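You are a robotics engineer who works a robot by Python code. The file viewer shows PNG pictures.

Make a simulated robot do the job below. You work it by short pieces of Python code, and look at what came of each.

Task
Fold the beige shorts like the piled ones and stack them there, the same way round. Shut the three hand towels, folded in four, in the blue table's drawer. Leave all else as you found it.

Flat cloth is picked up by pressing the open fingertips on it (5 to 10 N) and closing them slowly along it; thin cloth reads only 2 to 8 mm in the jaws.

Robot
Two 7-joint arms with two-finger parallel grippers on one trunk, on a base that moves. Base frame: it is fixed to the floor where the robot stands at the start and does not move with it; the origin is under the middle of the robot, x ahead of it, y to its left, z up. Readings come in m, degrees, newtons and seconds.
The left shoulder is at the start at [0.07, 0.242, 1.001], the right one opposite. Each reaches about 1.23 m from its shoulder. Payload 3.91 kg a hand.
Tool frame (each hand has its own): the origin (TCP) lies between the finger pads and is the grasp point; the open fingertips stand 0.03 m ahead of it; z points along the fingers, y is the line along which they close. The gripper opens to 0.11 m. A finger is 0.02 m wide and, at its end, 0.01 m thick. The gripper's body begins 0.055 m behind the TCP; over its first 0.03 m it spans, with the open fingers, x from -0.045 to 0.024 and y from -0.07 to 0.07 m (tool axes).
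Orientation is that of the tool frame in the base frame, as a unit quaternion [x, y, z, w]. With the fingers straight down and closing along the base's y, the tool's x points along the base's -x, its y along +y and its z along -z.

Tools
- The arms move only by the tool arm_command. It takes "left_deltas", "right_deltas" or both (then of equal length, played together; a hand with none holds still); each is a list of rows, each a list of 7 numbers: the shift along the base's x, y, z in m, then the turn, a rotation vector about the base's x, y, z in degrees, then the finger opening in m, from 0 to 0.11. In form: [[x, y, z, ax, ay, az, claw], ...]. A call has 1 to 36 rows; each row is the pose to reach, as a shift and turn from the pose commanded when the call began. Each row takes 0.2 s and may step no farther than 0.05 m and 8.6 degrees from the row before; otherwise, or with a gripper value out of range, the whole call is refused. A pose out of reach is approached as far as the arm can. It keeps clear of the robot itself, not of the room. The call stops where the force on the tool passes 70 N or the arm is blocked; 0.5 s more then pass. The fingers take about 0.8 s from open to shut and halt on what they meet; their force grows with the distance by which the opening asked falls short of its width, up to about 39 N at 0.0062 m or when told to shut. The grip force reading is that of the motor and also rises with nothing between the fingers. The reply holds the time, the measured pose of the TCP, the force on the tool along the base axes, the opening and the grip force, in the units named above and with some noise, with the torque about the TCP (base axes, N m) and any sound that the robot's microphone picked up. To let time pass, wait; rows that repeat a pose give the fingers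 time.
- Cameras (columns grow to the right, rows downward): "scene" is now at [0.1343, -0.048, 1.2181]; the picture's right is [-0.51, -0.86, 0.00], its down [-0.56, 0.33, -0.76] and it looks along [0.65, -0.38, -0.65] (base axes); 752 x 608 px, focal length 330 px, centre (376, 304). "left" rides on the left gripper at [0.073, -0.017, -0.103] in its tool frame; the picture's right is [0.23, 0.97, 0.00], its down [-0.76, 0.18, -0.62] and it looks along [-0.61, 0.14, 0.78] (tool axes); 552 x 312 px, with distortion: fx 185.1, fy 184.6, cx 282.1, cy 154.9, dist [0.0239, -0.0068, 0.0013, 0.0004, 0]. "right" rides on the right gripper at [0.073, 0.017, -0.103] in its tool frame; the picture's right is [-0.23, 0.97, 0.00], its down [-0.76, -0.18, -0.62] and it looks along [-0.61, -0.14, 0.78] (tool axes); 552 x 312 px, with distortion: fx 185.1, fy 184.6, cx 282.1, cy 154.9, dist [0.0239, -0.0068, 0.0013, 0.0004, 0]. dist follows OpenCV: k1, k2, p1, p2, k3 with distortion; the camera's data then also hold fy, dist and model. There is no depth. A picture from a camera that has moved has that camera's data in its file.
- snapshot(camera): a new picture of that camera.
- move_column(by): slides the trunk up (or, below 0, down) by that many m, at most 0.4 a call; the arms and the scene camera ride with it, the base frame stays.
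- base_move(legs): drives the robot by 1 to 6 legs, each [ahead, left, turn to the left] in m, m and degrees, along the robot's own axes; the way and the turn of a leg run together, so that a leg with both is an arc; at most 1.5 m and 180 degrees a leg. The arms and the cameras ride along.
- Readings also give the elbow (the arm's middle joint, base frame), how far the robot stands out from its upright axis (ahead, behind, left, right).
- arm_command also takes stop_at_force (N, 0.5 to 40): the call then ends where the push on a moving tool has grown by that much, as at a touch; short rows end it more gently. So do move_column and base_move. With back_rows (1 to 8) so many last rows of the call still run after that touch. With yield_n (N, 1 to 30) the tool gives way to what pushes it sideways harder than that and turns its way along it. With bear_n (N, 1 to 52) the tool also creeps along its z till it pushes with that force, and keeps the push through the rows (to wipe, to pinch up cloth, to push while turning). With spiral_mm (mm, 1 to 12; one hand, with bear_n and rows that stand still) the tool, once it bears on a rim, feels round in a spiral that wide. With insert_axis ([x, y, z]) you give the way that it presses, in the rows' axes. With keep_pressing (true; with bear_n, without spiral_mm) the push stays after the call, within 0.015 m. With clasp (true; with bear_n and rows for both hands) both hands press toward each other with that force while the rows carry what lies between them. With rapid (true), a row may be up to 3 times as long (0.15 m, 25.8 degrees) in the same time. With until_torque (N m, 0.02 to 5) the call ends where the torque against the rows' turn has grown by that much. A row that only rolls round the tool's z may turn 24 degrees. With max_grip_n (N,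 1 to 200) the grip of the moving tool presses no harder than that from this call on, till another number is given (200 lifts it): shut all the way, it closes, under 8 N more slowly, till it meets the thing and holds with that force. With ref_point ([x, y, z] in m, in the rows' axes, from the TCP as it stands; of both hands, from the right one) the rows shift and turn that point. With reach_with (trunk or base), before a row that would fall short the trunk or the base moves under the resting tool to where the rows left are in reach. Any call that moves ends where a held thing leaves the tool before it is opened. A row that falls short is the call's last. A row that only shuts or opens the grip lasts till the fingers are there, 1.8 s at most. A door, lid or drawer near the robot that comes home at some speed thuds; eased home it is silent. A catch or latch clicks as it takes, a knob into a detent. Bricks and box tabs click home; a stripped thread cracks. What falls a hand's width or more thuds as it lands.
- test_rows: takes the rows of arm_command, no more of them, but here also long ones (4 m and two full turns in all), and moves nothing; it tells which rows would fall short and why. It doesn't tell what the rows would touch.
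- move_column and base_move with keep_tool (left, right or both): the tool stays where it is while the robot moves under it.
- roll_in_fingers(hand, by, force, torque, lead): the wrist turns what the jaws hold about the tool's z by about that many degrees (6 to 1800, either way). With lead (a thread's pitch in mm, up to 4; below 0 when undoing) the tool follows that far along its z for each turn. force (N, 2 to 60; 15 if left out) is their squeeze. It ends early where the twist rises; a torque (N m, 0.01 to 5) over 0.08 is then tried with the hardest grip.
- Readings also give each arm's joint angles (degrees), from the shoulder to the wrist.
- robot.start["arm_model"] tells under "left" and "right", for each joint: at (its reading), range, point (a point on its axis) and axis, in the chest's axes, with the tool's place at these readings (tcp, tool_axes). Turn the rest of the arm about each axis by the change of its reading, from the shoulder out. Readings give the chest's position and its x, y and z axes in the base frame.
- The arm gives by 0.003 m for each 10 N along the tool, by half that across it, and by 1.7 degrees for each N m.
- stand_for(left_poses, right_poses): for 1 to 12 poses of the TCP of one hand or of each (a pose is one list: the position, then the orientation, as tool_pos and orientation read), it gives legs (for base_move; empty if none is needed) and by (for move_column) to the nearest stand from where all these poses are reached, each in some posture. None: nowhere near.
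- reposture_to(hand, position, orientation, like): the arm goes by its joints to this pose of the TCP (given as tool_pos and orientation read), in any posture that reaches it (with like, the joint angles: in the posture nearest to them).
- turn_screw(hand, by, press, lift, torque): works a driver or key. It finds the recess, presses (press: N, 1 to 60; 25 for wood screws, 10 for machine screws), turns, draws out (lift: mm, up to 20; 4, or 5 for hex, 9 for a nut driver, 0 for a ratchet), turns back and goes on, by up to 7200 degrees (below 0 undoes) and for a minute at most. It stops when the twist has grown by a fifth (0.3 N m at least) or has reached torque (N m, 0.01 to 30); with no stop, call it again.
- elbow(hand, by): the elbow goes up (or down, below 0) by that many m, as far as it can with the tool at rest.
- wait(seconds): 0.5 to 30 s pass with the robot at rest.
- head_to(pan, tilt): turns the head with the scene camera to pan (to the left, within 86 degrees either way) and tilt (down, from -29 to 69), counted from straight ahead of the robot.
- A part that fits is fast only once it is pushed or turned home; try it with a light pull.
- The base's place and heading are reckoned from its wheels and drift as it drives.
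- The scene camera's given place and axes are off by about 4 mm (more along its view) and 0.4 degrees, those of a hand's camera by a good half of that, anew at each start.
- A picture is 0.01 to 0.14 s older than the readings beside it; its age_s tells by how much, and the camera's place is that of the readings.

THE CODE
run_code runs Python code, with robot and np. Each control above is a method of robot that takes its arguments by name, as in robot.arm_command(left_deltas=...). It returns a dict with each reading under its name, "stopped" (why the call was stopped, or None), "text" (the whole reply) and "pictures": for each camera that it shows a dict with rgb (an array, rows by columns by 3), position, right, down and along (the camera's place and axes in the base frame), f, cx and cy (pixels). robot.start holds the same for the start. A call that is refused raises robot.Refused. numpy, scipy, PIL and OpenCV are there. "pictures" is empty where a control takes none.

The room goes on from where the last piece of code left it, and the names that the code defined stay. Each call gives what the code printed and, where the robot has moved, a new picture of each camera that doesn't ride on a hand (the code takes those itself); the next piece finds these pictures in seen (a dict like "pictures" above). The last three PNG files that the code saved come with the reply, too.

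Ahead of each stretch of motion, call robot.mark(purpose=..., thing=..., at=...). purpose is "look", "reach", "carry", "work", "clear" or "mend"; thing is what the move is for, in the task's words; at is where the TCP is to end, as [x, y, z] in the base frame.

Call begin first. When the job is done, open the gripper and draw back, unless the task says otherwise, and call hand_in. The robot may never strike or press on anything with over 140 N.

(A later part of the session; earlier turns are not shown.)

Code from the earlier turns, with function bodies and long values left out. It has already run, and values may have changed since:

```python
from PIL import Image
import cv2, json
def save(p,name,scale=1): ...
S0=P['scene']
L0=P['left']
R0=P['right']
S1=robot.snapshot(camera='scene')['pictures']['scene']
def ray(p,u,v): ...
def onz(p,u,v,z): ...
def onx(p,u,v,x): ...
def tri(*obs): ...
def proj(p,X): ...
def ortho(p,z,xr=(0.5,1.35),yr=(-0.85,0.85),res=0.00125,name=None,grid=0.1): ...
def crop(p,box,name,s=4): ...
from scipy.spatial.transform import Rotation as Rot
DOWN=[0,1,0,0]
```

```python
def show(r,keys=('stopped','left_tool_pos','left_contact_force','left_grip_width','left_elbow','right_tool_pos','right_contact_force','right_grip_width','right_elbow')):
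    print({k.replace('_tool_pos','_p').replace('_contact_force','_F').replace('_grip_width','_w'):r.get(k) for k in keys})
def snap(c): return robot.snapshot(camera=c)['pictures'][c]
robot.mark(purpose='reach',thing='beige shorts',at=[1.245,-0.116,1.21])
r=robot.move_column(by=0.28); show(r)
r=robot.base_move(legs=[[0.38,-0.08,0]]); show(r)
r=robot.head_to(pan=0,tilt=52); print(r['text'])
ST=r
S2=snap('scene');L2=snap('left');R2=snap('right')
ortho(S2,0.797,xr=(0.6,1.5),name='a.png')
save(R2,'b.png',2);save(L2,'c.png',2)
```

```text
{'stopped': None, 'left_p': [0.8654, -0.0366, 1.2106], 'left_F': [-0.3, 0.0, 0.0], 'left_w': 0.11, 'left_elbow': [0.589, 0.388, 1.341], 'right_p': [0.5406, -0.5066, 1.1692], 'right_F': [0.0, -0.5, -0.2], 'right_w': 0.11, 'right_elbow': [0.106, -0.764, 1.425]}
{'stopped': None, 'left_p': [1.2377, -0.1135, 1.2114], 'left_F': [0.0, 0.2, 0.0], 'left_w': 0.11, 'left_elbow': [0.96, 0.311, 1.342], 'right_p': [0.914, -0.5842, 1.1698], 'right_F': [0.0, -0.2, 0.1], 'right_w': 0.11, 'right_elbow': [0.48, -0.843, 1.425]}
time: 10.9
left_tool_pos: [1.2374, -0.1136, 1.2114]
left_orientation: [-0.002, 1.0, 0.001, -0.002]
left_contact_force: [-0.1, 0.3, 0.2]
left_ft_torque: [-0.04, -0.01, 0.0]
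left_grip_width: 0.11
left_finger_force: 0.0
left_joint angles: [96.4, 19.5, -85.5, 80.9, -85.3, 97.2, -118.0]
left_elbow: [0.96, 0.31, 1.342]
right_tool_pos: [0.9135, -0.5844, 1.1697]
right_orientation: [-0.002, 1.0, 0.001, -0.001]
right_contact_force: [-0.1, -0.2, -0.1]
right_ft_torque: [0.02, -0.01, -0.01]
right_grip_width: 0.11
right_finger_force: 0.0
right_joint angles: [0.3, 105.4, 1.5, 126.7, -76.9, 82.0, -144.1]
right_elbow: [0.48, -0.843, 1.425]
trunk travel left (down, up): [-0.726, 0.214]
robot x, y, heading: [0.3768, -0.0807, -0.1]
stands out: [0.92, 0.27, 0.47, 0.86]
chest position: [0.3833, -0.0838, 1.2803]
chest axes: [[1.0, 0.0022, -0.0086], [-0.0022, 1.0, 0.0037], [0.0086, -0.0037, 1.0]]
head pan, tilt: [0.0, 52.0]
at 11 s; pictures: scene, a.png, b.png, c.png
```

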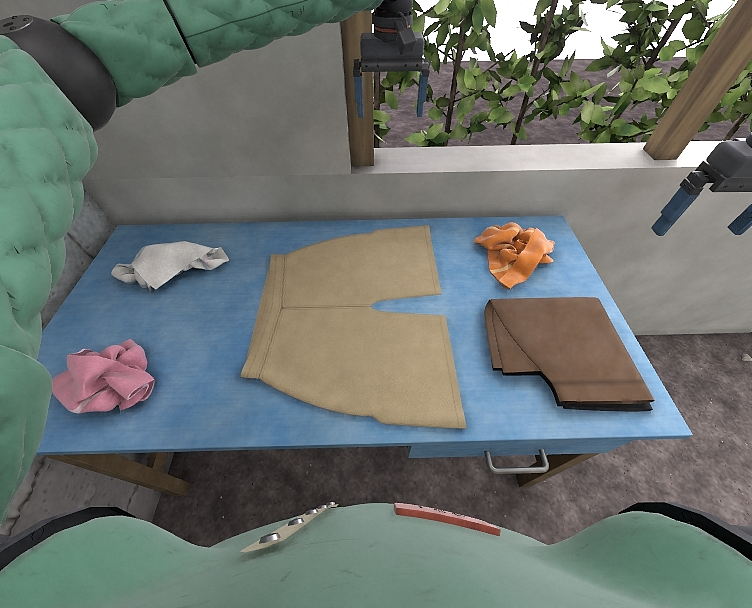

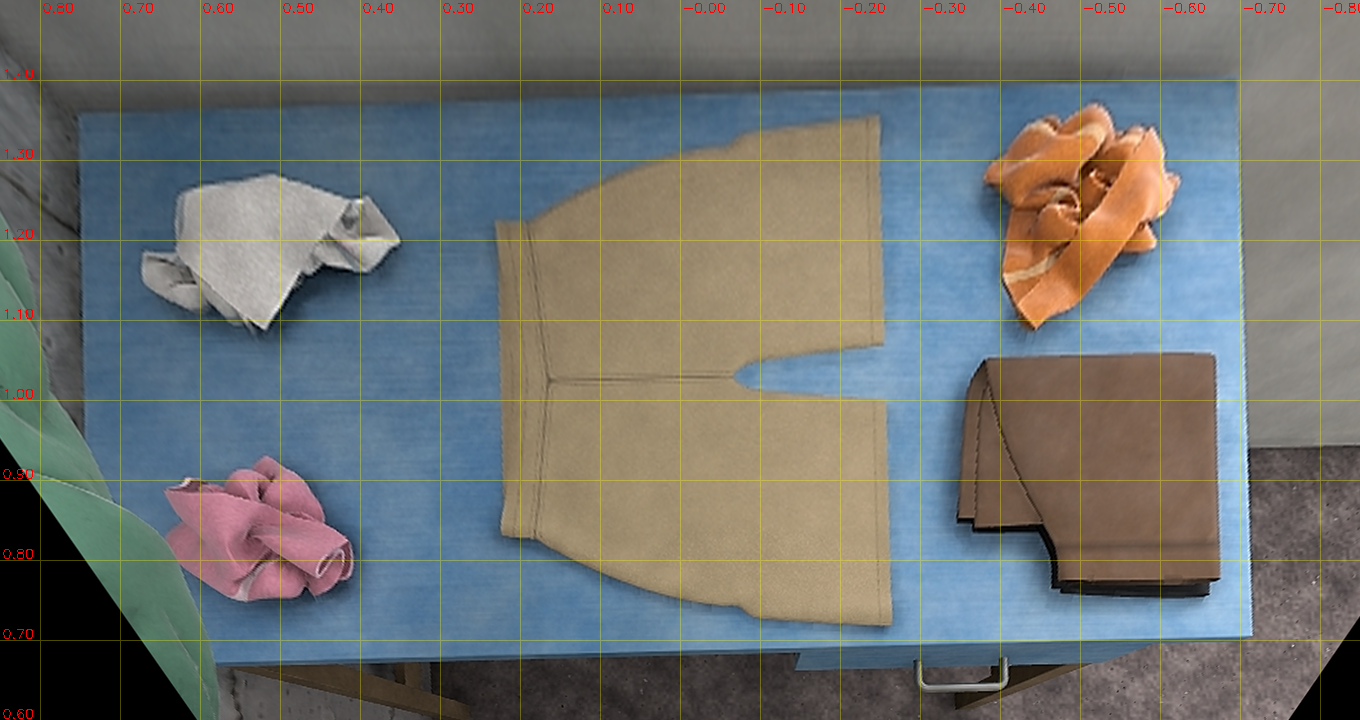

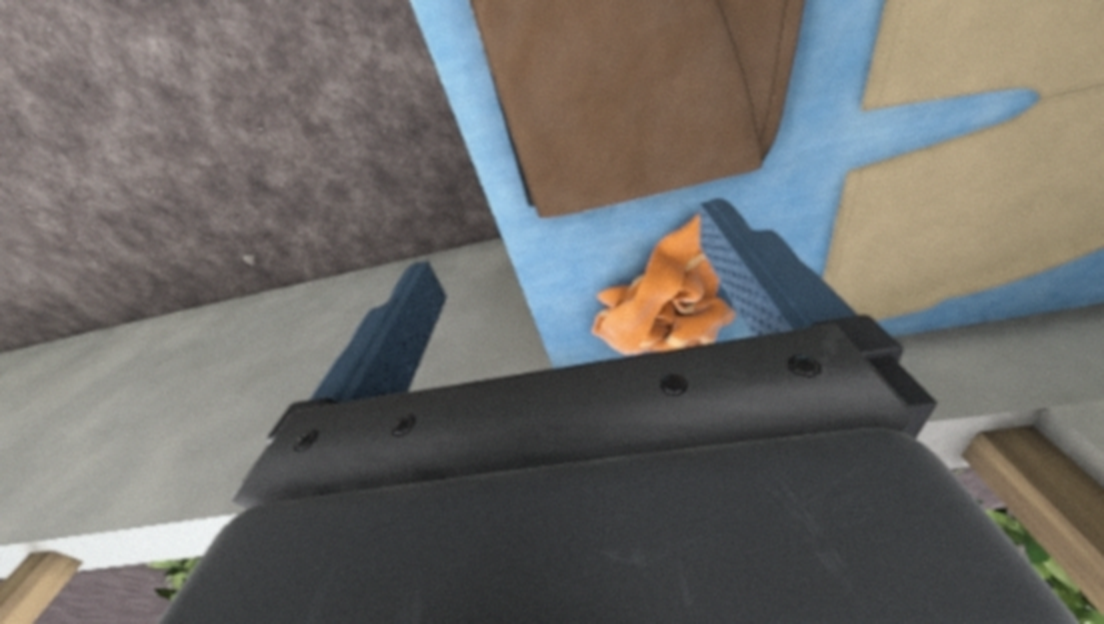

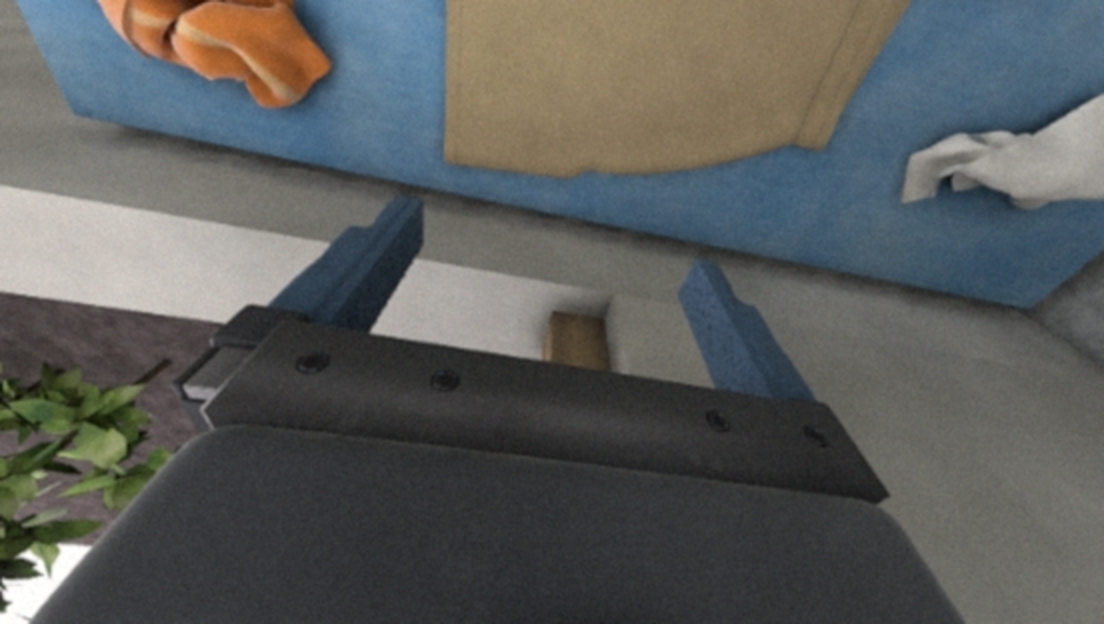

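```python
crop(S2,(470,280,680,430),'a.png',6)
ortho(S2,0.797,xr=(0.68,1.4),yr=(-0.32,0.3),res=0.0007,name='b.png',grid=0.05)
print('far hem',tri((S2,429.5,226),(L2,445/2,161/2)))
print('far waist',tri((S2,271,254.5),(L2,825/2,149/2)))
print('inner hem',tri((S2,446.5,316),(R2,863/2,108/2)),tri((S2,441.5,293.5),(R2,846/2,172/2)))
print('pile far right',tri((S2,598,297.5),(R2,540/2,217/2)), 'far left',tri((S2,489,298),(R2,762/2,167/2)))
print('table corner',tri((S2,563.5,215.5),(L2,75/2,114/2)),tri((S2,117,224),(L2,1025/2,308/2)))
print('wall top',tri((S2,352,172),(L2,610/2,297/2)))
ortho(S2,0.815,xr=(0.68,1.1),yr=(-0.74,-0.28),res=0.0005,name='c.png',grid=0.05)
```

```text
far hem (array([ 1.3525, -0.2518,  0.7946]), [0.0003, 0.0003])
far waist (array([1.2211, 0.232 , 0.7987]), [0.0024, 0.0024])
inner hem (array([ 0.9972, -0.2596,  0.7993]), [0.0016, 0.0016]) (array([ 1.0732, -0.2572,  0.7947]), [0.0003, 0.0003])
pile far right (array([ 1.0305, -0.642 ,  0.829 ]), [0.0006, 0.0006]) far left (array([ 1.0335, -0.3702,  0.8216]), [0.0019, 0.0019])
table corner (array([ 1.4   , -0.6957,  0.798 ]), [0.0, 0.0]) (array([1.3827, 0.7759, 0.7798]), [0.001, 0.001])
wall top (array([ 1.4202, -0.0101,  0.9417]), [0.0007, 0.0007])
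at 11 s; pictures: a.png, b.png, c.png
```

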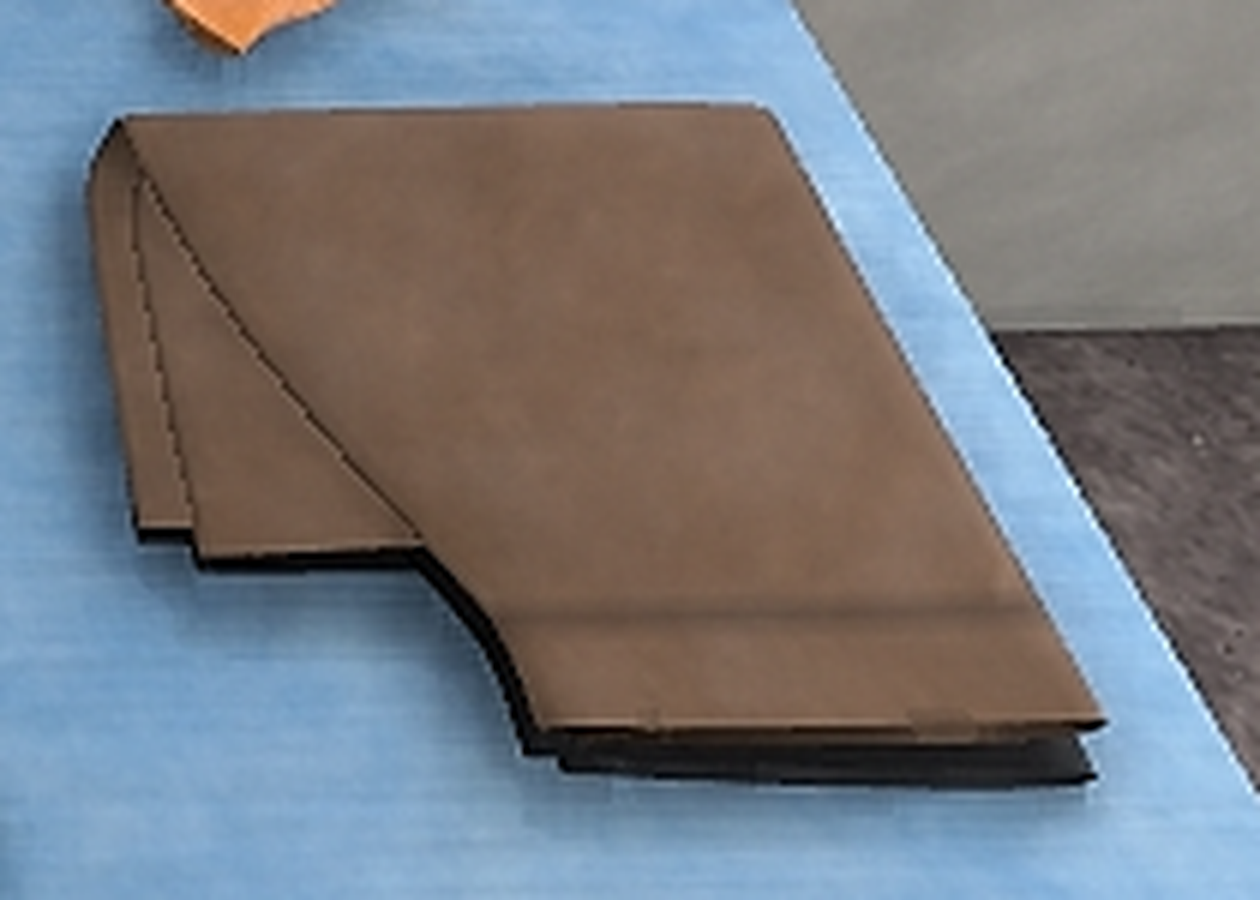

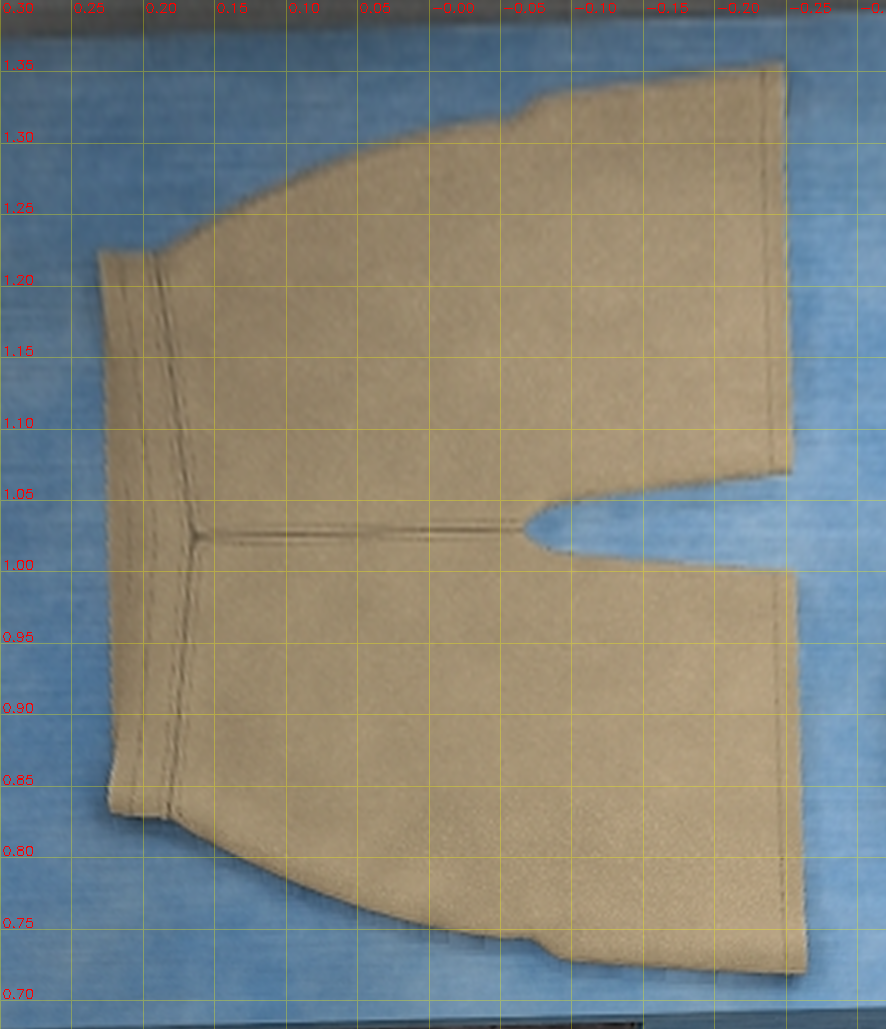

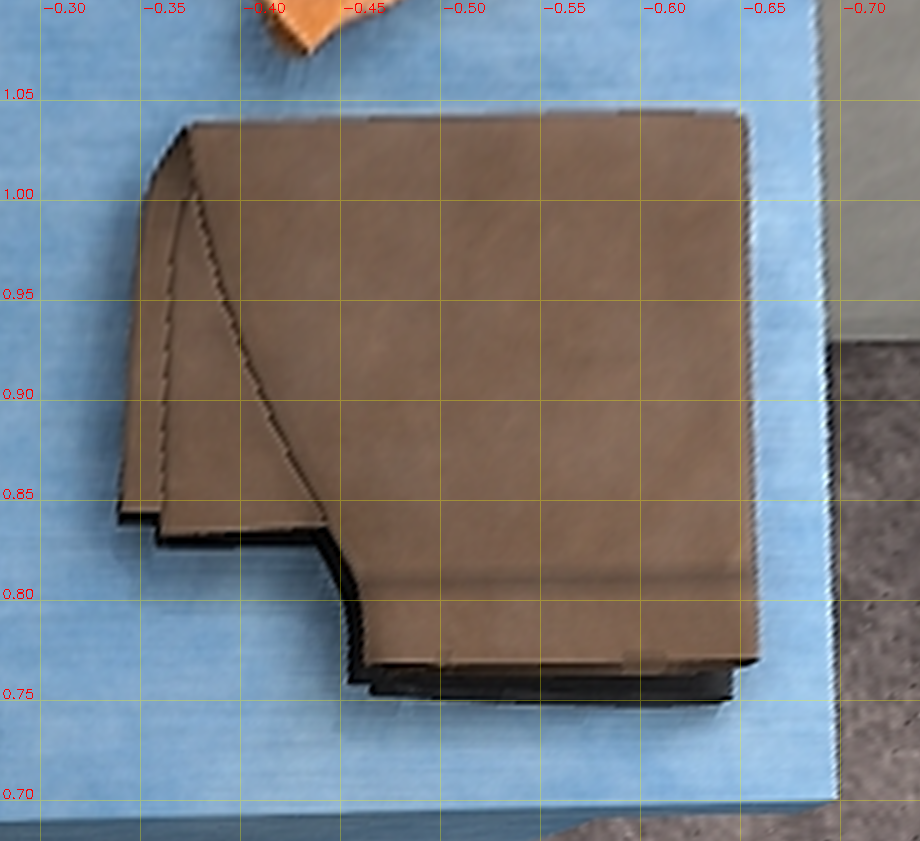

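```python
from scipy.spatial.transform import Slerp
from scipy.interpolate import PchipInterpolator
TZ=0.795
RD=Rot.from_quat([0,1,0,0])
def ori(yaw=0,tilt=0,roll=0):
    # yaw about z; tilt>0: fingers point to yawed +x ; roll>0: fingers point to yawed +y
    return Rot.from_euler('z',yaw,degrees=True)*Rot.from_euler('y',-tilt,degrees=True)*Rot.from_euler('x',roll,degrees=True)*RD
def tip2tcp(tip,R): return np.array(tip,float)-0.03*R.apply([0,0,1])
W={'left':0.11,'right':0.11}
def cur(h): return np.array(ST[h+'_tool_pos']),Rot.from_quat(ST[h+'_orientation'])
def tipnow(h):
    p,R=cur(h); return p+0.03*R.apply([0,0,1])
def plan(paths,step=0.045,astep=8.0,n=None,ease=True):
    # paths: {hand:[(tip xyz,Rot,opening),...]} same number of waypoints
    K=len(next(iter(paths.values())))
    D={}
    for h,wp in paths.items():
        p0,R0=cur(h)
        tips=[tipnow(h)]+[np.array(w[0],float) for w in wp]
        Rs=[R0]+[w[1] for w in wp]; ws=[W[h]]+[w[2] for w in wp]
        D[h]=(p0,R0,np.array(tips),Rs,np.array(ws))
    seg=np.array([max(max(np.linalg.norm(D[h][2][i+1]-D[h][2][i])/step,np.degrees((D[h][3][i+1]*D[h][3][i].inv()).magnitude())/astep,0.05) for h in D) for i in range(K)])
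    t=np.r_[0,np.cumsum(seg)]
    N=n or max(1,int(np.ceil(t[-1])))
    while True:
        u=np.arange(1,N+1)/N
        if ease and N>=5: u=0.75*u+0.25*(0.5-0.5*np.cos(np.pi*u))
        s=np.clip(u*t[-1],0,t[-1]); out={};ok=True
        for h,(p0,R0,tips,Rs,ws) in D.items():
            Pp=PchipInterpolator(t,tips)(s) if K>1 else tips[0]+np.outer(s/t[-1],tips[1]-tips[0])
            RR=Slerp(t,Rot.concatenate(Rs))(s); ww=np.interp(s,t,ws)
            tcp=Pp-0.03*RR.apply([0,0,1])
            rows=np.c_[tcp-p0,np.degrees((RR*R0.inv()).as_rotvec()),np.clip(ww,0,0.11)]
            allp=np.vstack([p0,tcp]);allR=Rot.concatenate([R0]+[RR[i] for i in range(N)])
            if np.linalg.norm(np.diff(allp,axis=0),axis=1).max()>0.049 or np.degrees((allR[1:]*allR[:-1].inv()).magnitude()).max()>8.5: ok=False
            out[h]=rows
        if ok: return out
        N+=1
def send(rows,quiet=False,**kw):
    global ST
    N=len(next(iter(rows.values())))
    off={h:(np.zeros(3),Rot.identity()) for h in rows}
    nch=int(np.ceil(N/36)); ch=int(np.ceil(N/nch))
    for a in range(0,N,ch):
        args={}
        for h,rw in rows.items():
            c=np.array(rw[a:a+ch],float).copy(); o,Ro=off[h]
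            off[h]=(c[-1,:3].copy(),Rot.from_rotvec(np.radians(c[-1,3:6])))
            c[:,:3]-=o; c[:,3:6]=np.degrees((Rot.from_rotvec(np.radians(c[:,3:6]))*Ro.inv()).as_rotvec())
            args[h+'_deltas']=c.round(5).tolist(); W[h]=float(c[-1,6])
        r=robot.arm_command(**args,**kw); ST=r
        if r['stopped']: break
    if not quiet: rep(r)
    return r
def rep(r):
    s='t%.1f stop=%s'%(r['time'],r['stopped'])
    for h in ['left','right']:
        s+='\n  %s tip %s F %s w %.4f g %.0f el %s'%(h[0],tipnow(h).round(4).tolist(),r[h+'_contact_force'],r[h+'_grip_width'],r[h+'_finger_force'],r[h+'_elbow'])
    print(s)
    extra=[l for l in r['text'].split('\n') if not any(l.startswith(k) for k in ['time','left_','right_','trunk travel','robot x','stands out','chest','head pan'])]
    if extra: print('  ',extra)
def test(rows):
    r=robot.test_rows(**{h+'_deltas':np.array(v)[np.unique(np.linspace(0,len(v)-1,min(36,len(v))).round().astype(int))].round(5).tolist() for h,v in rows.items()}); print('TEST',r['text']); return r
def go(left=None,right=None,step=0.045,astep=8.0,n=None,dry=False,quiet=False,ease=True,**kw):
    paths={h:v for h,v in [('left',left),('right',right)] if v}
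    rows=plan(paths,step,astep,n,ease)
    if dry: print(len(next(iter(rows.values()))),'rows'); return test(rows)
    return send(rows,quiet,**kw)
GL=np.array([1.204,0.195]);GR=np.array([1.333,-0.212])
lp=[([GL[0],GL[1]-0.03,0.93],ori(0,-8),0.06),([*GL,TZ+0.025],ori(0,-15),0.045)]
rp=[([GR[0]-0.05,GR[1]-0.03,0.93],ori(0,0),0.06),([*GR,TZ+0.025],ori(0,0),0.045)]
go(lp,rp,dry=True)
```

```text
16 rows
TEST right hand would fall short: row 10, 11, 12, 13, 14, 15, 16 (row 10: joint 1, 2 at its end (1 is at the shoulder); short by 0.012 m and 0.0 degrees; another posture of the arm reaches the last pose; with reach_with the robot looks for a place from which the rows are in reach)
at 11 s; pictures: scene
```

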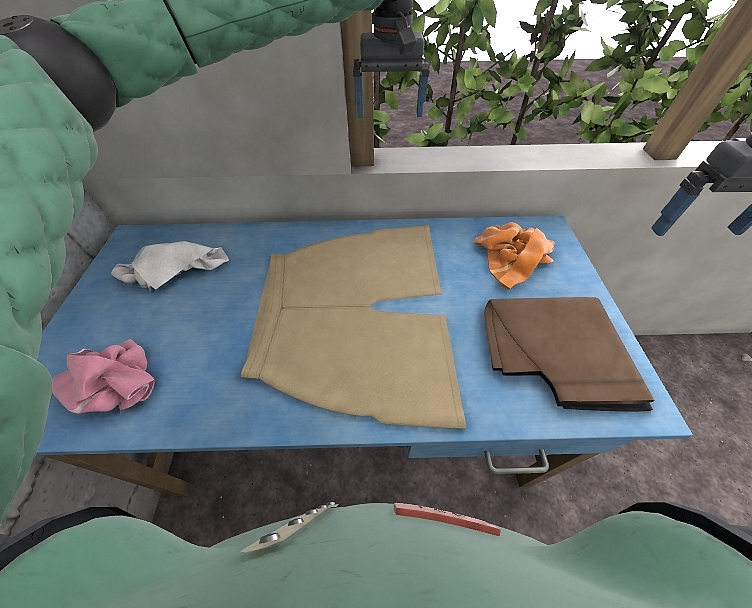

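```python
from scipy.optimize import least_squares
AM=robot.start['arm_model']
def fk(h,q,st=None):
    st=st or ST; m=AM[h]
    Rt=np.eye(3);tt=np.zeros(3);pts=[]
    for i in range(7):
        a=np.array(m['axis'][i]);a/=np.linalg.norm(a);c=np.array(m['point'][i])
        pts.append(Rt@c+tt)
        Ri=Rot.from_rotvec(a*np.radians(q[i]-m['at'][i])).as_matrix()
        tt=Rt@(c-Ri@c)+tt;Rt=Rt@Ri
    C=np.array(st['chest axes']).T;c0=np.array(st['chest position'])
    p=C@(Rt@np.array(m['tcp'])+tt)+c0;R=C@Rt@np.array(m['tool_axes']).T
    return p,Rot.from_matrix(R),[C@x+c0 for x in pts]
def ik(h,tip,R,q0,st=None,wq=2e-4):
    tcp=tip2tcp(tip,R);rg=np.array(AM[h]['range']);q0=np.clip(q0,rg[:,0]+1,rg[:,1]-1)
    def f(q):
        p,Rr,_=fk(h,q,st);return np.r_[(p-tcp)*5,(Rr*R.inv()).as_rotvec(),wq*(q-q0)]
    s=least_squares(f,q0,bounds=(rg[:,0],rg[:,1]))
    return s.x.round(0),round(float(np.linalg.norm(s.fun[:6])),3),fk(h,s.x,st)[2][3].round(2)
for h in ['left','right']: print(fk(h,ST[h+'_joint angles'])[0],ST[h+'_tool_pos'])
for q0 in [[70,30,-60,70,-80,80,-120],[70,30,60,70,80,-80,0],[70,30,-60,70,100,-80,60],[70,30,60,70,-80,80,-120],[70,30,60,70,-100,80,-60]]:
    print('R',q0,ik('right',[*GR,TZ+0.03],ori(),np.array(q0,float)))
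print('L',ik('left',[*GL,TZ+0.03],ori(),np.array(ST['left_joint angles'])))
```

```text
[ 1.22969504 -0.10960796  1.22033556] [1.2374, -0.1136, 1.2114]
[ 0.90639513 -0.58119776  1.17730928] [0.9135, -0.5844, 1.1697]
R [70, 30, -60, 70, -80, 80, -120] (array([  71.,   23.,  -83.,   63., -105.,   82., -140.]), 0.0, array([ 0.93, -0.5 ,  1.12]))
R [70, 30, 60, 70, 80, -80, 0] (array([  47.,    4.,  -22.,   63.,   19., -106.,   18.]), 0.0, array([ 0.86, -0.35,  0.94]))
R [70, 30, -60, 70, 100, -80, 60] (array([ 71.,  23., -83.,  63.,  75., -82.,  40.]), 0.0, array([ 0.93, -0.5 ,  1.12]))
R [70, 30, 60, 70, -80, 80, -120] (array([  52.,   13.,  -39.,   63., -142.,  102., -153.]), 0.0, array([ 0.88, -0.42,  0.97]))
R [70, 30, 60, 70, -100, 80, -60] (array([  53.,   14.,  -41.,   63., -140.,  101., -152.]), 0.0, array([ 0.88, -0.43,  0.98]))
L (array([  77.,   44.,  -96.,   89.,  -99.,   75., -134.]), 0.0, array([0.84, 0.51, 1.18]))
at 11 s; pictures: none, as the robot has not moved
```

```python
robot.mark(purpose='reach',thing='beige shorts',at=[*GL,TZ+0.055])
go(left=lp)
robot.mark(purpose='reach',thing='beige shorts',at=[*GR,TZ+0.055])
q=ik('right',[1.26,-0.23,0.90],ori(),np.array([71,28,-85,70,-100,80,-135.]))
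print(q)
ST=robot.reposture_to(hand='right',position=[1.26,-0.23,0.93],orientation=[0,1,0,0],like=q[0].tolist()); rep(ST); print(ST['right_joint angles'])
go(right=[([*GR,TZ+0.025],ori(0,0),0.045)],dry=True)
```

```text
t14.4 stop=None
  l tip [1.2036, 0.1967, 0.8208] F [-0.2, -0.5, -0.1] w 0.0453 g 0 el [0.863, 0.487, 1.172]
  r tip [0.9135, -0.5842, 1.1398] F [-0.4, -0.1, 0.0] w 0.1100 g 0 el [0.48, -0.843, 1.423]
   ["left joints allow a turn about the tool's z of: [30.0, -310.0]"]
(array([  76.,   33.,  -85.,   82., -101.,   85., -131.]), 0.0, array([ 0.91, -0.58,  1.17]))
t20.8 stop=None
  l tip [1.2036, 0.1981, 0.8203] F [-0.1, -0.5, -0.2] w 0.0453 g 0 el [0.862, 0.489, 1.174]
  r tip [1.2599, -0.2299, 0.9003] F [0.2, 0.1, 0.1] w 0.1100 g 0 el [0.901, -0.59, 1.172]
[76.2, 33.7, -85.1, 83.9, -101.5, 85.6, -129.9]
3 rows
TEST every row is in reach
at 21 s; pictures: scene
```

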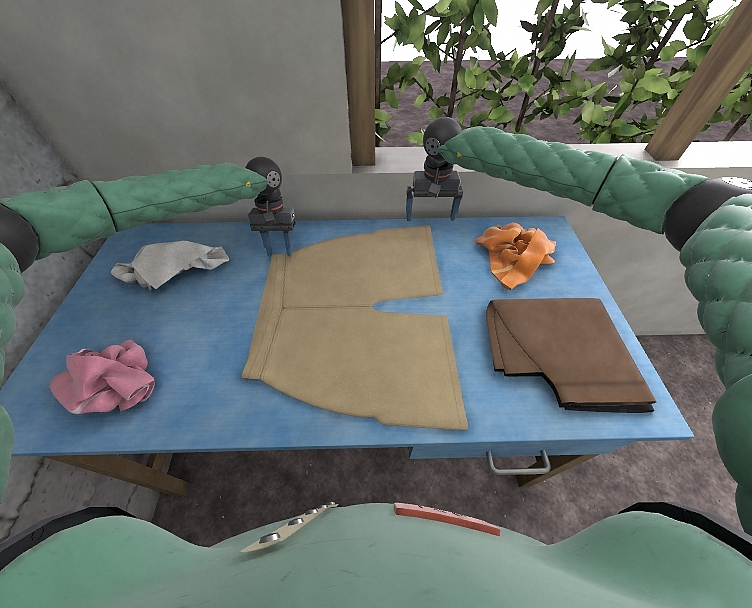

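```python
go(right=[([*GR,TZ+0.025],ori(0,0),0.045)],n=5)
L=snap('left');R=snap('right')
def marks(p,pts,name,s=2):
    im=cv2.resize(p['rgb'],None,fx=s,fy=s,interpolation=cv2.INTER_CUBIC)
    for X in pts:
        u,v=proj(p,X); cv2.circle(im,(int((u+.5)*s),int((v+.5)*s)),3,(255,0,0),-1)
    Image.fromarray(im).save(name)
marks(L,[[GL[0],GL[1]+d,TZ+0.002] for d in (-0.0275,0.0275)],'a.png')
marks(R,[[GR[0],GR[1]+d,TZ+0.002] for d in (-0.0275,0.0275)],'b.png')
```

```text
t22.3 stop=None
  l tip [1.2037, 0.1982, 0.8201] F [-0.1, -0.7, -0.1] w 0.0453 g 0 el [0.862, 0.489, 1.174]
  r tip [1.3329, -0.2121, 0.8195] F [-0.1, 0.2, 0.1] w 0.0454 g 0 el [0.929, -0.514, 1.139]
   ["right joints allow a turn about the tool's z of: [320.0, -30.0]"]
at 22 s; pictures: scene, a.png, b.png
```

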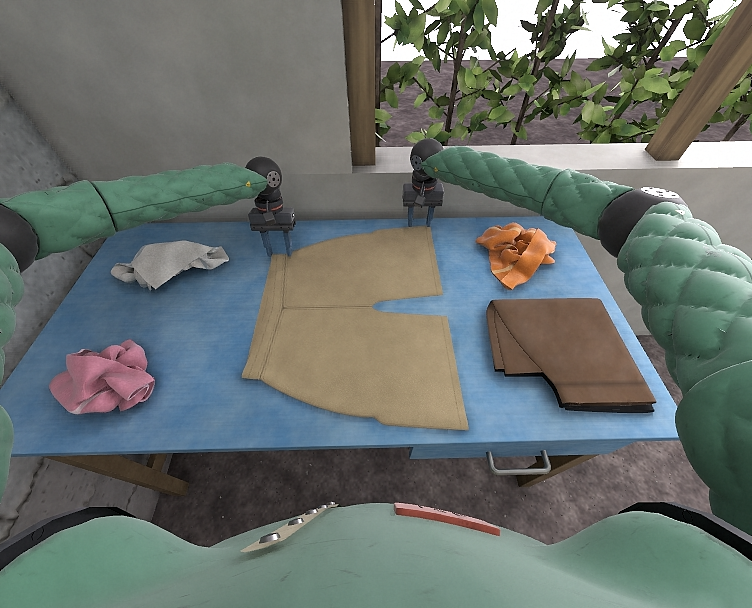

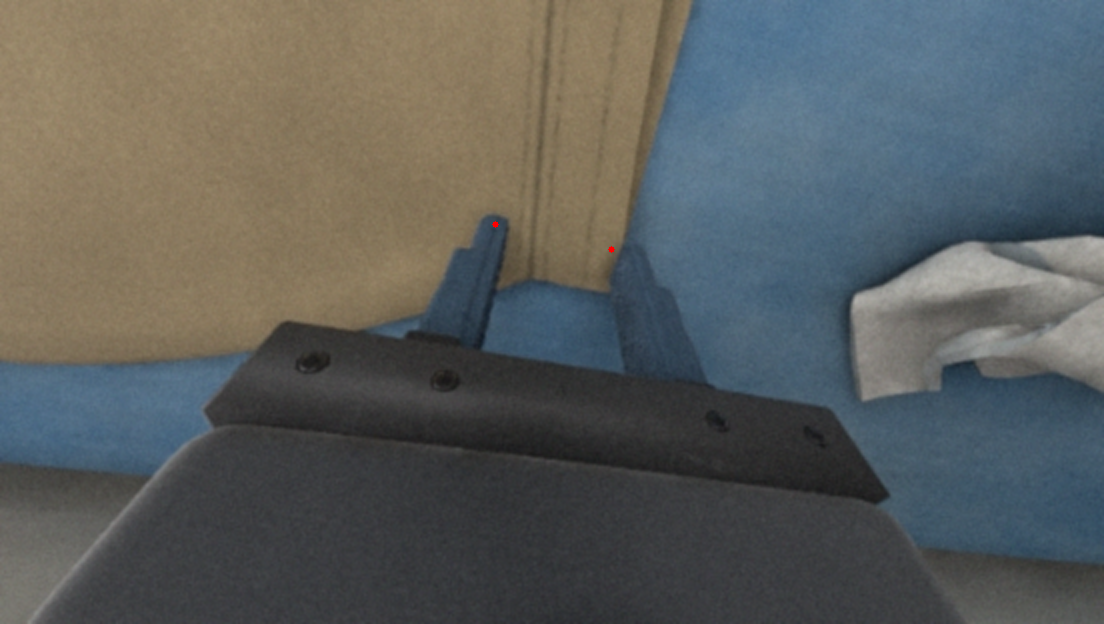

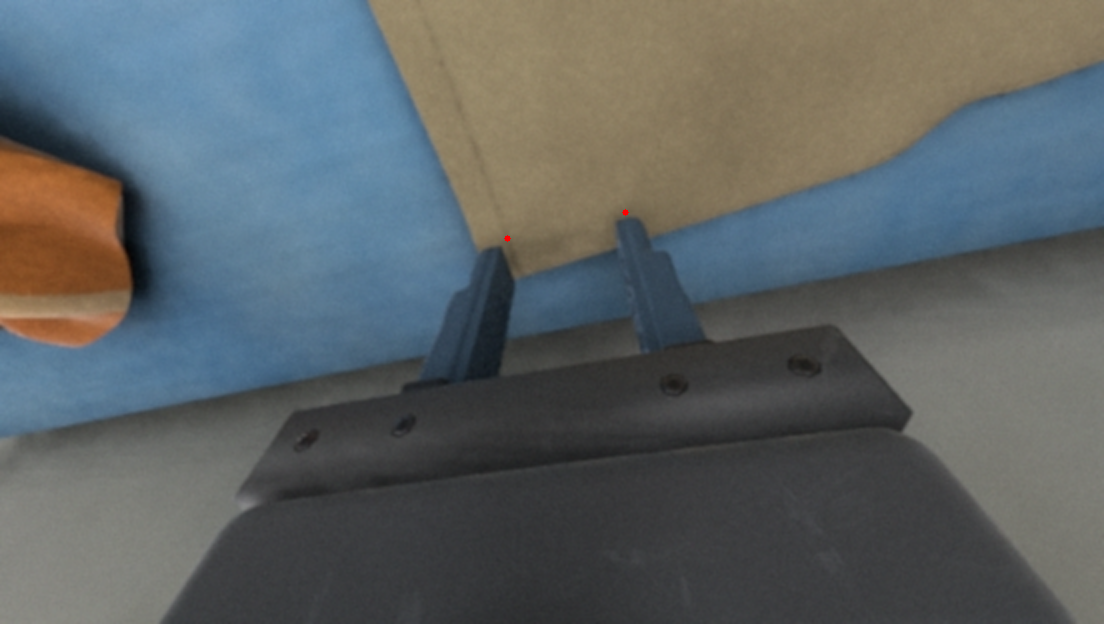

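```python
robot.mark(purpose='reach',thing='beige shorts',at=[*GR,TZ+0.03])
r=go(left=[([GL[0]+0.003,GL[1],TZ+0.010],ori(0,-15),0.045)],right=[([*GR,TZ+0.008],ori(0,0),0.045)],n=2)
z=lambda w:[0,0,0,0,0,0,w]
r=send({'left':[z(0.045)]*3,'right':[z(0.045)]*3},bear_n=7)
```

```text
t23.8 stop=None
  l tip [1.2064, 0.1925, 0.8065] F [-0.2, 0.0, -0.2] w 0.0453 g 0 el [0.866, 0.481, 1.167]
  r tip [1.3333, -0.2118, 0.8035] F [-0.2, 0.0, 0.8] w 0.0454 g 0 el [0.929, -0.509, 1.131]
   ["left joints allow a turn about the tool's z of: [30.0, -310.0]", "right joints allow a turn about the tool's z of: [320.0, -30.0]"]
t24.6 stop=None
  l tip [1.2054, 0.1924, 0.8045] F [1.2, 0.6, 7.3] w 0.0453 g 0 el [0.866, 0.481, 1.166]
  r tip [1.3332, -0.2117, 0.8027] F [-0.9, -0.5, 7.2] w 0.0454 g 0 el [0.929, -0.507, 1.131]
   ["left joints allow a turn about the tool's z of: [30.0, -310.0]", "right joints allow a turn about the tool's z of: [320.0, -30.0]"]
at 25 s; pictures: scene
```

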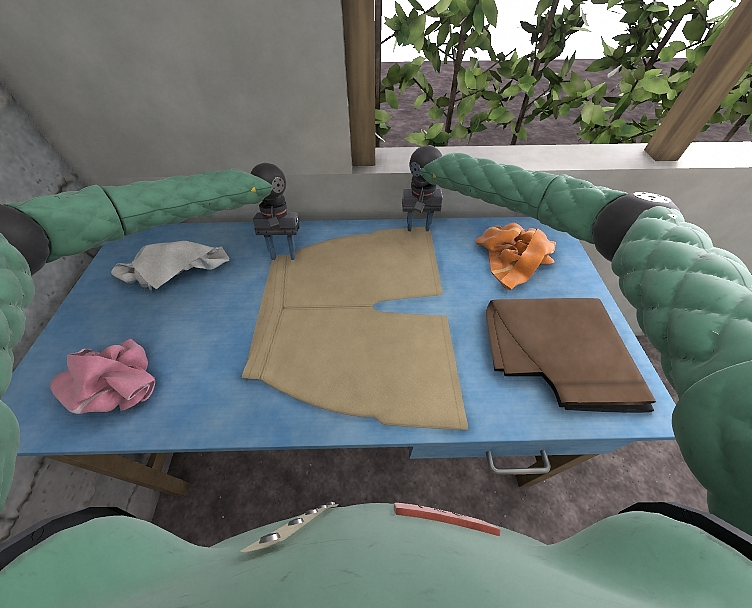

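```python
TZ=0.800
def pinch_rows(w0,shift=(0,0),n=7,tail=2):
    rows=[]
    for i in range(1,n+1):
        f=i/n; rows.append([shift[0]*f,shift[1]*f,0,0,0,0,w0*(1-f)])
    return rows+[list(rows[-1]) for _ in range(tail)]
robot.mark(purpose='work',thing='beige shorts',at=[GR[0],GR[1]+0.018,TZ+0.033])
r=send({'left':pinch_rows(0.045,(0,-0.018)),'right':pinch_rows(0.045,(0,0.018))},bear_n=7)
L=snap('left');R=snap('right');save(L,'a.png',2);save(R,'b.png',2)
```

```text
t26.8 stop=None
  l tip [1.2054, 0.1746, 0.8048] F [-0.4, 1.7, 6.7] w 0.0091 g 39 el [0.873, 0.47, 1.164]
  r tip [1.3331, -0.1942, 0.8027] F [0.4, -1.6, 5.6] w 0.0036 g 38 el [0.933, -0.4961, 1.13]
   ["left joints allow a turn about the tool's z of: [30.0, -310.0]", "right joints allow a turn about the tool's z of: [320.0, -30.0]"]
at 27 s; pictures: scene, a.png, b.png
```

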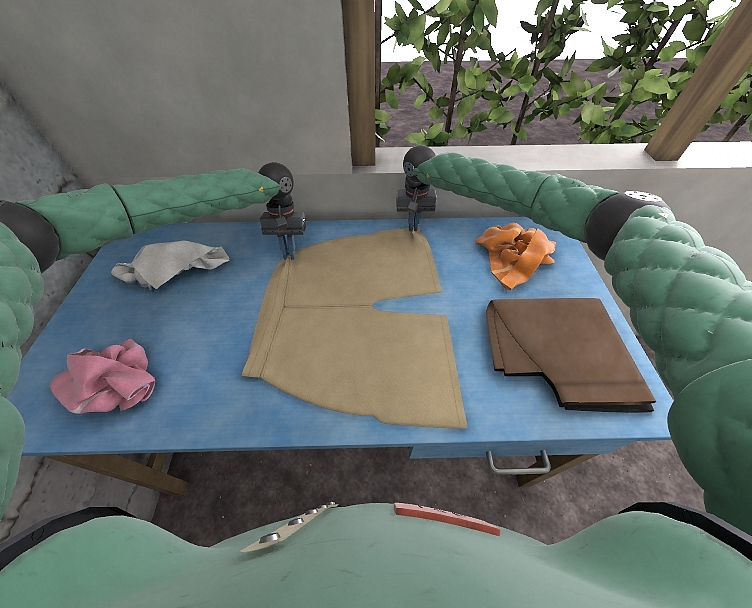

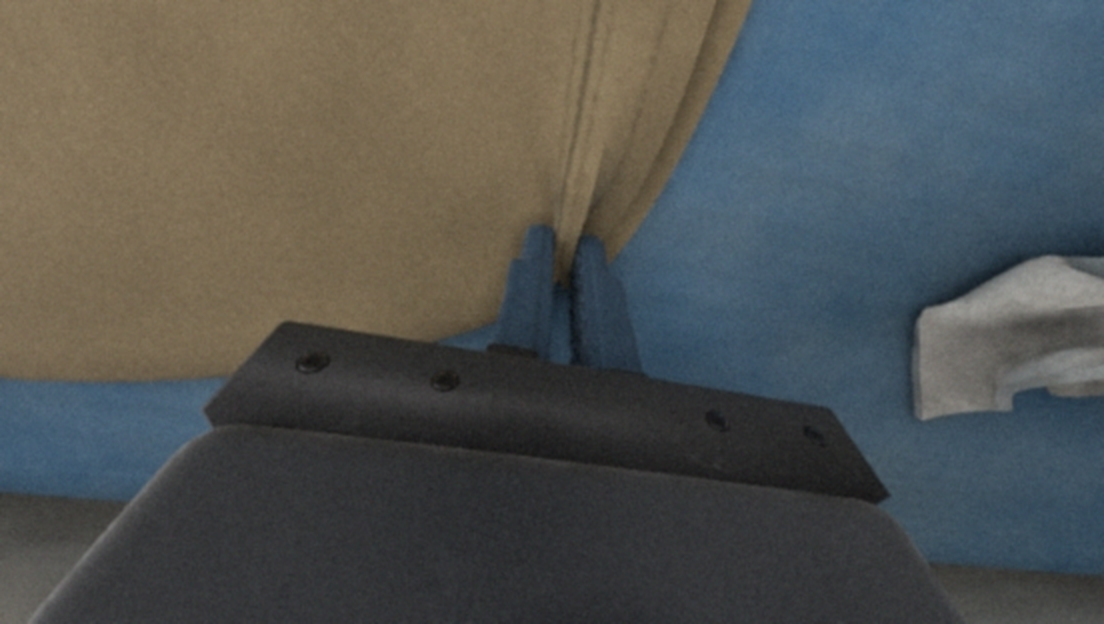

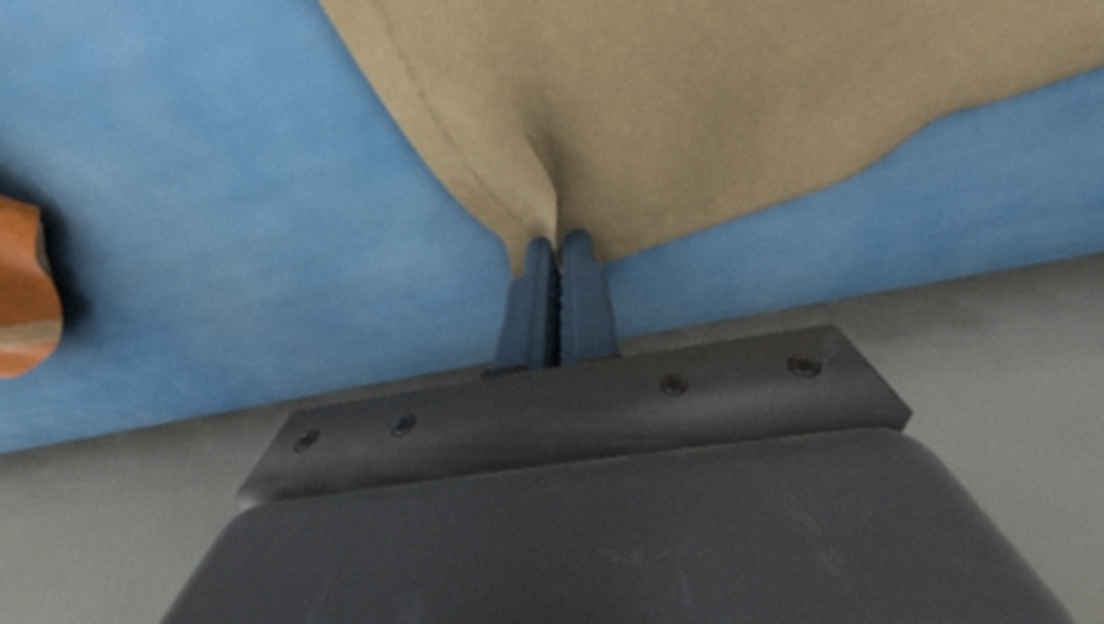

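```python
def arc(p0,p1,angs,h=0.8,zend=0.012):
    p0=np.array(p0,float);p1=np.array(p1,float);r=np.linalg.norm(p1[:2]-p0[:2])/2;out=[]
    for a in angs:
        f=(1-np.cos(np.radians(a)))/2
        p=p0+(p1-p0)*f; p[2]+=h*r*np.sin(np.radians(a)); out.append(p)
    return out
EL=np.array([0.846,0.167,TZ+0.016]);ER=np.array([0.734,-0.207,TZ+0.014])
angs=[20,45,70,90,110,135,160,180]
aL=arc(tipnow('left'),EL,angs,0.8);aR=arc(tipnow('right'),ER,angs,0.75)
for tl,tr in [(40,40),(40,30)]:
    lp=[(p,ori(0,-15+(tl+15)*a/180),0) for p,a in zip(aL,angs)]
    rp=[(p,ori(0,tr*a/180),0) for p,a in zip(aR,angs)]
    go(lp,rp,step=0.04,dry=True)
```

```text
21 rows
TEST left hand would fall short: row 16, 17, 18, 19, 20, 21 (row 16: joint 4 at its end (1 is at the shoulder); short by 0.005 m and 1.0 degrees; another posture of the arm reaches the last pose; with reach_with the robot looks for a place from which the rows are in reach)
right hand would fall short: row 14, 15, 16, 17, 18, 19, 20, 21 (row 14: joint 4 at its end (1 is at the shoulder); short by 0.027 m and 1.0 degrees; the last pose is in reach with the trunk moved by 0.05 m; with reach_with the robot looks for a place from which the rows are in reach)
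21 rows
TEST left hand would fall short: row 16, 17, 18, 19, 20, 21 (row 16: joint 4 at its end (1 is at the shoulder); short by 0.005 m and 1.0 degrees; another posture of the arm reaches the last pose; with reach_with the robot looks for a place from which the rows are in reach)
right hand would fall short: row 14, 15, 16, 17, 18, 19, 20, 21 (row 14: joint 4 at its end (1 is at the shoulder); short by 0.005 m and 0.0 degrees; the last pose is in reach with the trunk moved by 0.1 m; with reach_with the robot looks for a place from which the rows are in reach)
at 27 s; pictures: scene
```

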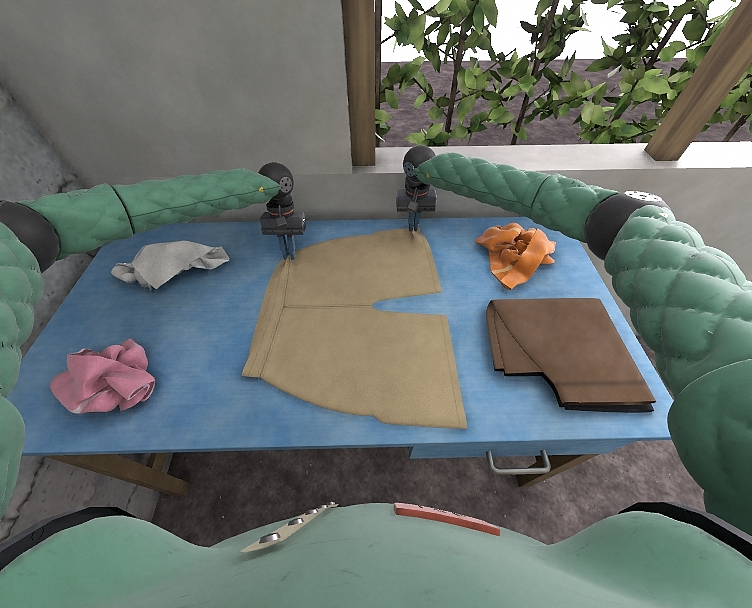

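```python
robot.mark(purpose='work',thing='beige shorts',at=[ER[0],ER[1],ER[2]+0.03])
PL0=tipnow('left');PR0=tipnow('right')
angs=[20,45,70]
aL=arc(PL0,EL,angs,0.82);aR=arc(PR0,ER,angs,0.78)
lp=[(p,ori(0,-15+55*a/180),0) for p,a in zip(aL,angs)]
rp=[(p,ori(0,40*a/180),0) for p,a in zip(aR,angs)]
r=go(lp,rp,step=0.035)
if not r['stopped']:
    ST=robot.base_move(legs=[[-0.14,0,0]]);rep(ST);print(ST['robot x, y, heading'])
S=snap('scene');crop(S,(200,100,520,420),'a.png',4)
```

```text
t29.9 stop=None
  l tip [1.0857, 0.1728, 0.9445] F [0.0, 0.0, -0.2] w 0.0088 g 39 el [0.776, 0.587, 1.229]
  r tip [1.1354, -0.1987, 1.0239] F [-0.1, 0.5, -0.7] w 0.0036 g 39 el [0.864, -0.658, 1.223]
   ["left joints allow a turn about the tool's z of: [50.0, -290.0]", "right joints allow a turn about the tool's z of: [300.0, -60.0]"]
t31.6 stop=None
  l tip [0.9452, 0.1737, 0.9463] F [0.4, 0.1, -0.2] w 0.0088 g 39 el [0.636, 0.588, 1.23]
  r tip [0.9949, -0.1979, 1.0258] F [0.1, 0.3, -0.5] w 0.0036 g 39 el [0.726, -0.658, 1.224]
[0.2323, -0.0755, -0.1]
at 32 s; pictures: scene, a.png
```

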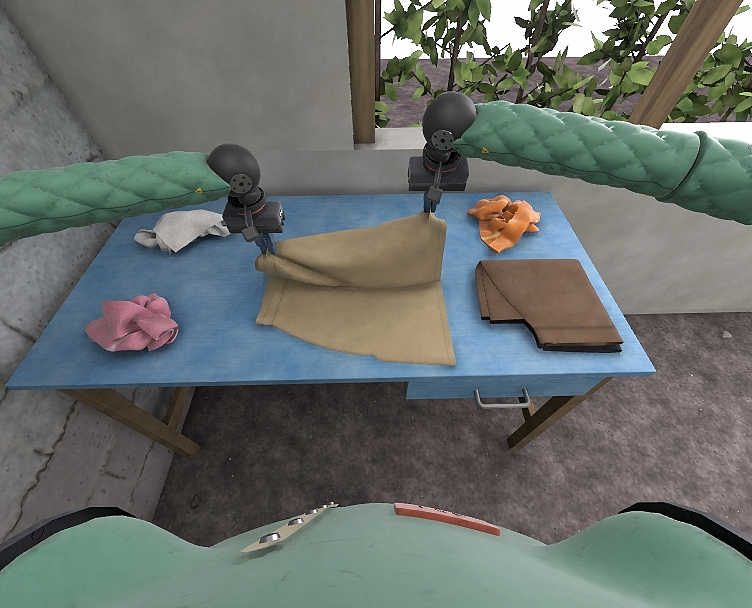

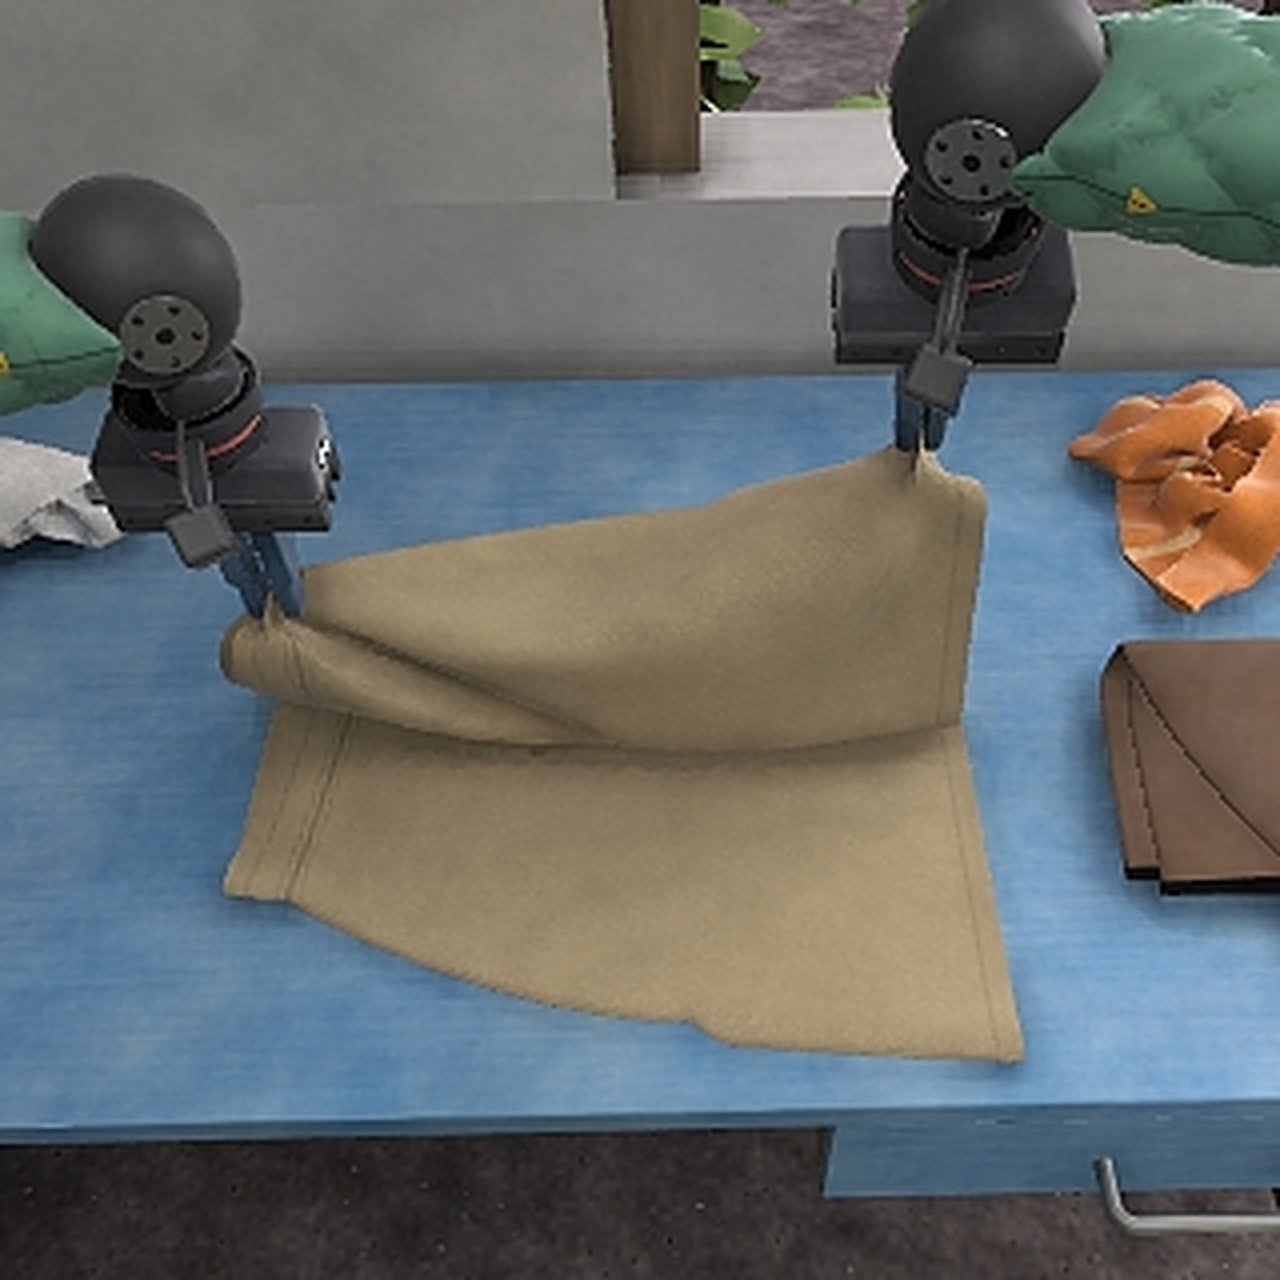

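```python
aL=arc(PL0,EL,[135,152,168],0.82);aR=arc(PR0,ER,[120,145,168],0.78)
lp=[(p,ori(0,t),0) for p,t in zip(aL,[20,32,42])]
rp=[(p,ori(0,t),0) for p,t in zip(aR,[22,33,42])]
t=go(lp,rp,step=0.035,dry=True)
if 'every row' in t['text']:
    r=go(lp,rp,step=0.035)
S=snap('scene');crop(S,(200,150,520,420),'a.png',4)
L=snap('left');R=snap('right');save(L,'b.png',2);save(R,'c.png',2)
```

```text
10 rows
TEST every row is in reach
t37.8 stop=None
  l tip [0.8526, 0.1674, 0.8461] F [-1.0, 0.3, 0.3] w 0.0088 g 39 el [0.556, 0.626, 1.152]
  r tip [0.7416, -0.2065, 0.8619] F [1.0, 1.5, 0.5] w 0.0035 g 39 el [0.78, -0.581, 1.303]
   ["left joints allow a turn about the tool's z of: [0.0, 0.0]", "right joints allow a turn about the tool's z of: [220.0, -130.0]"]
at 38 s; pictures: scene, a.png, b.png, c.png
```

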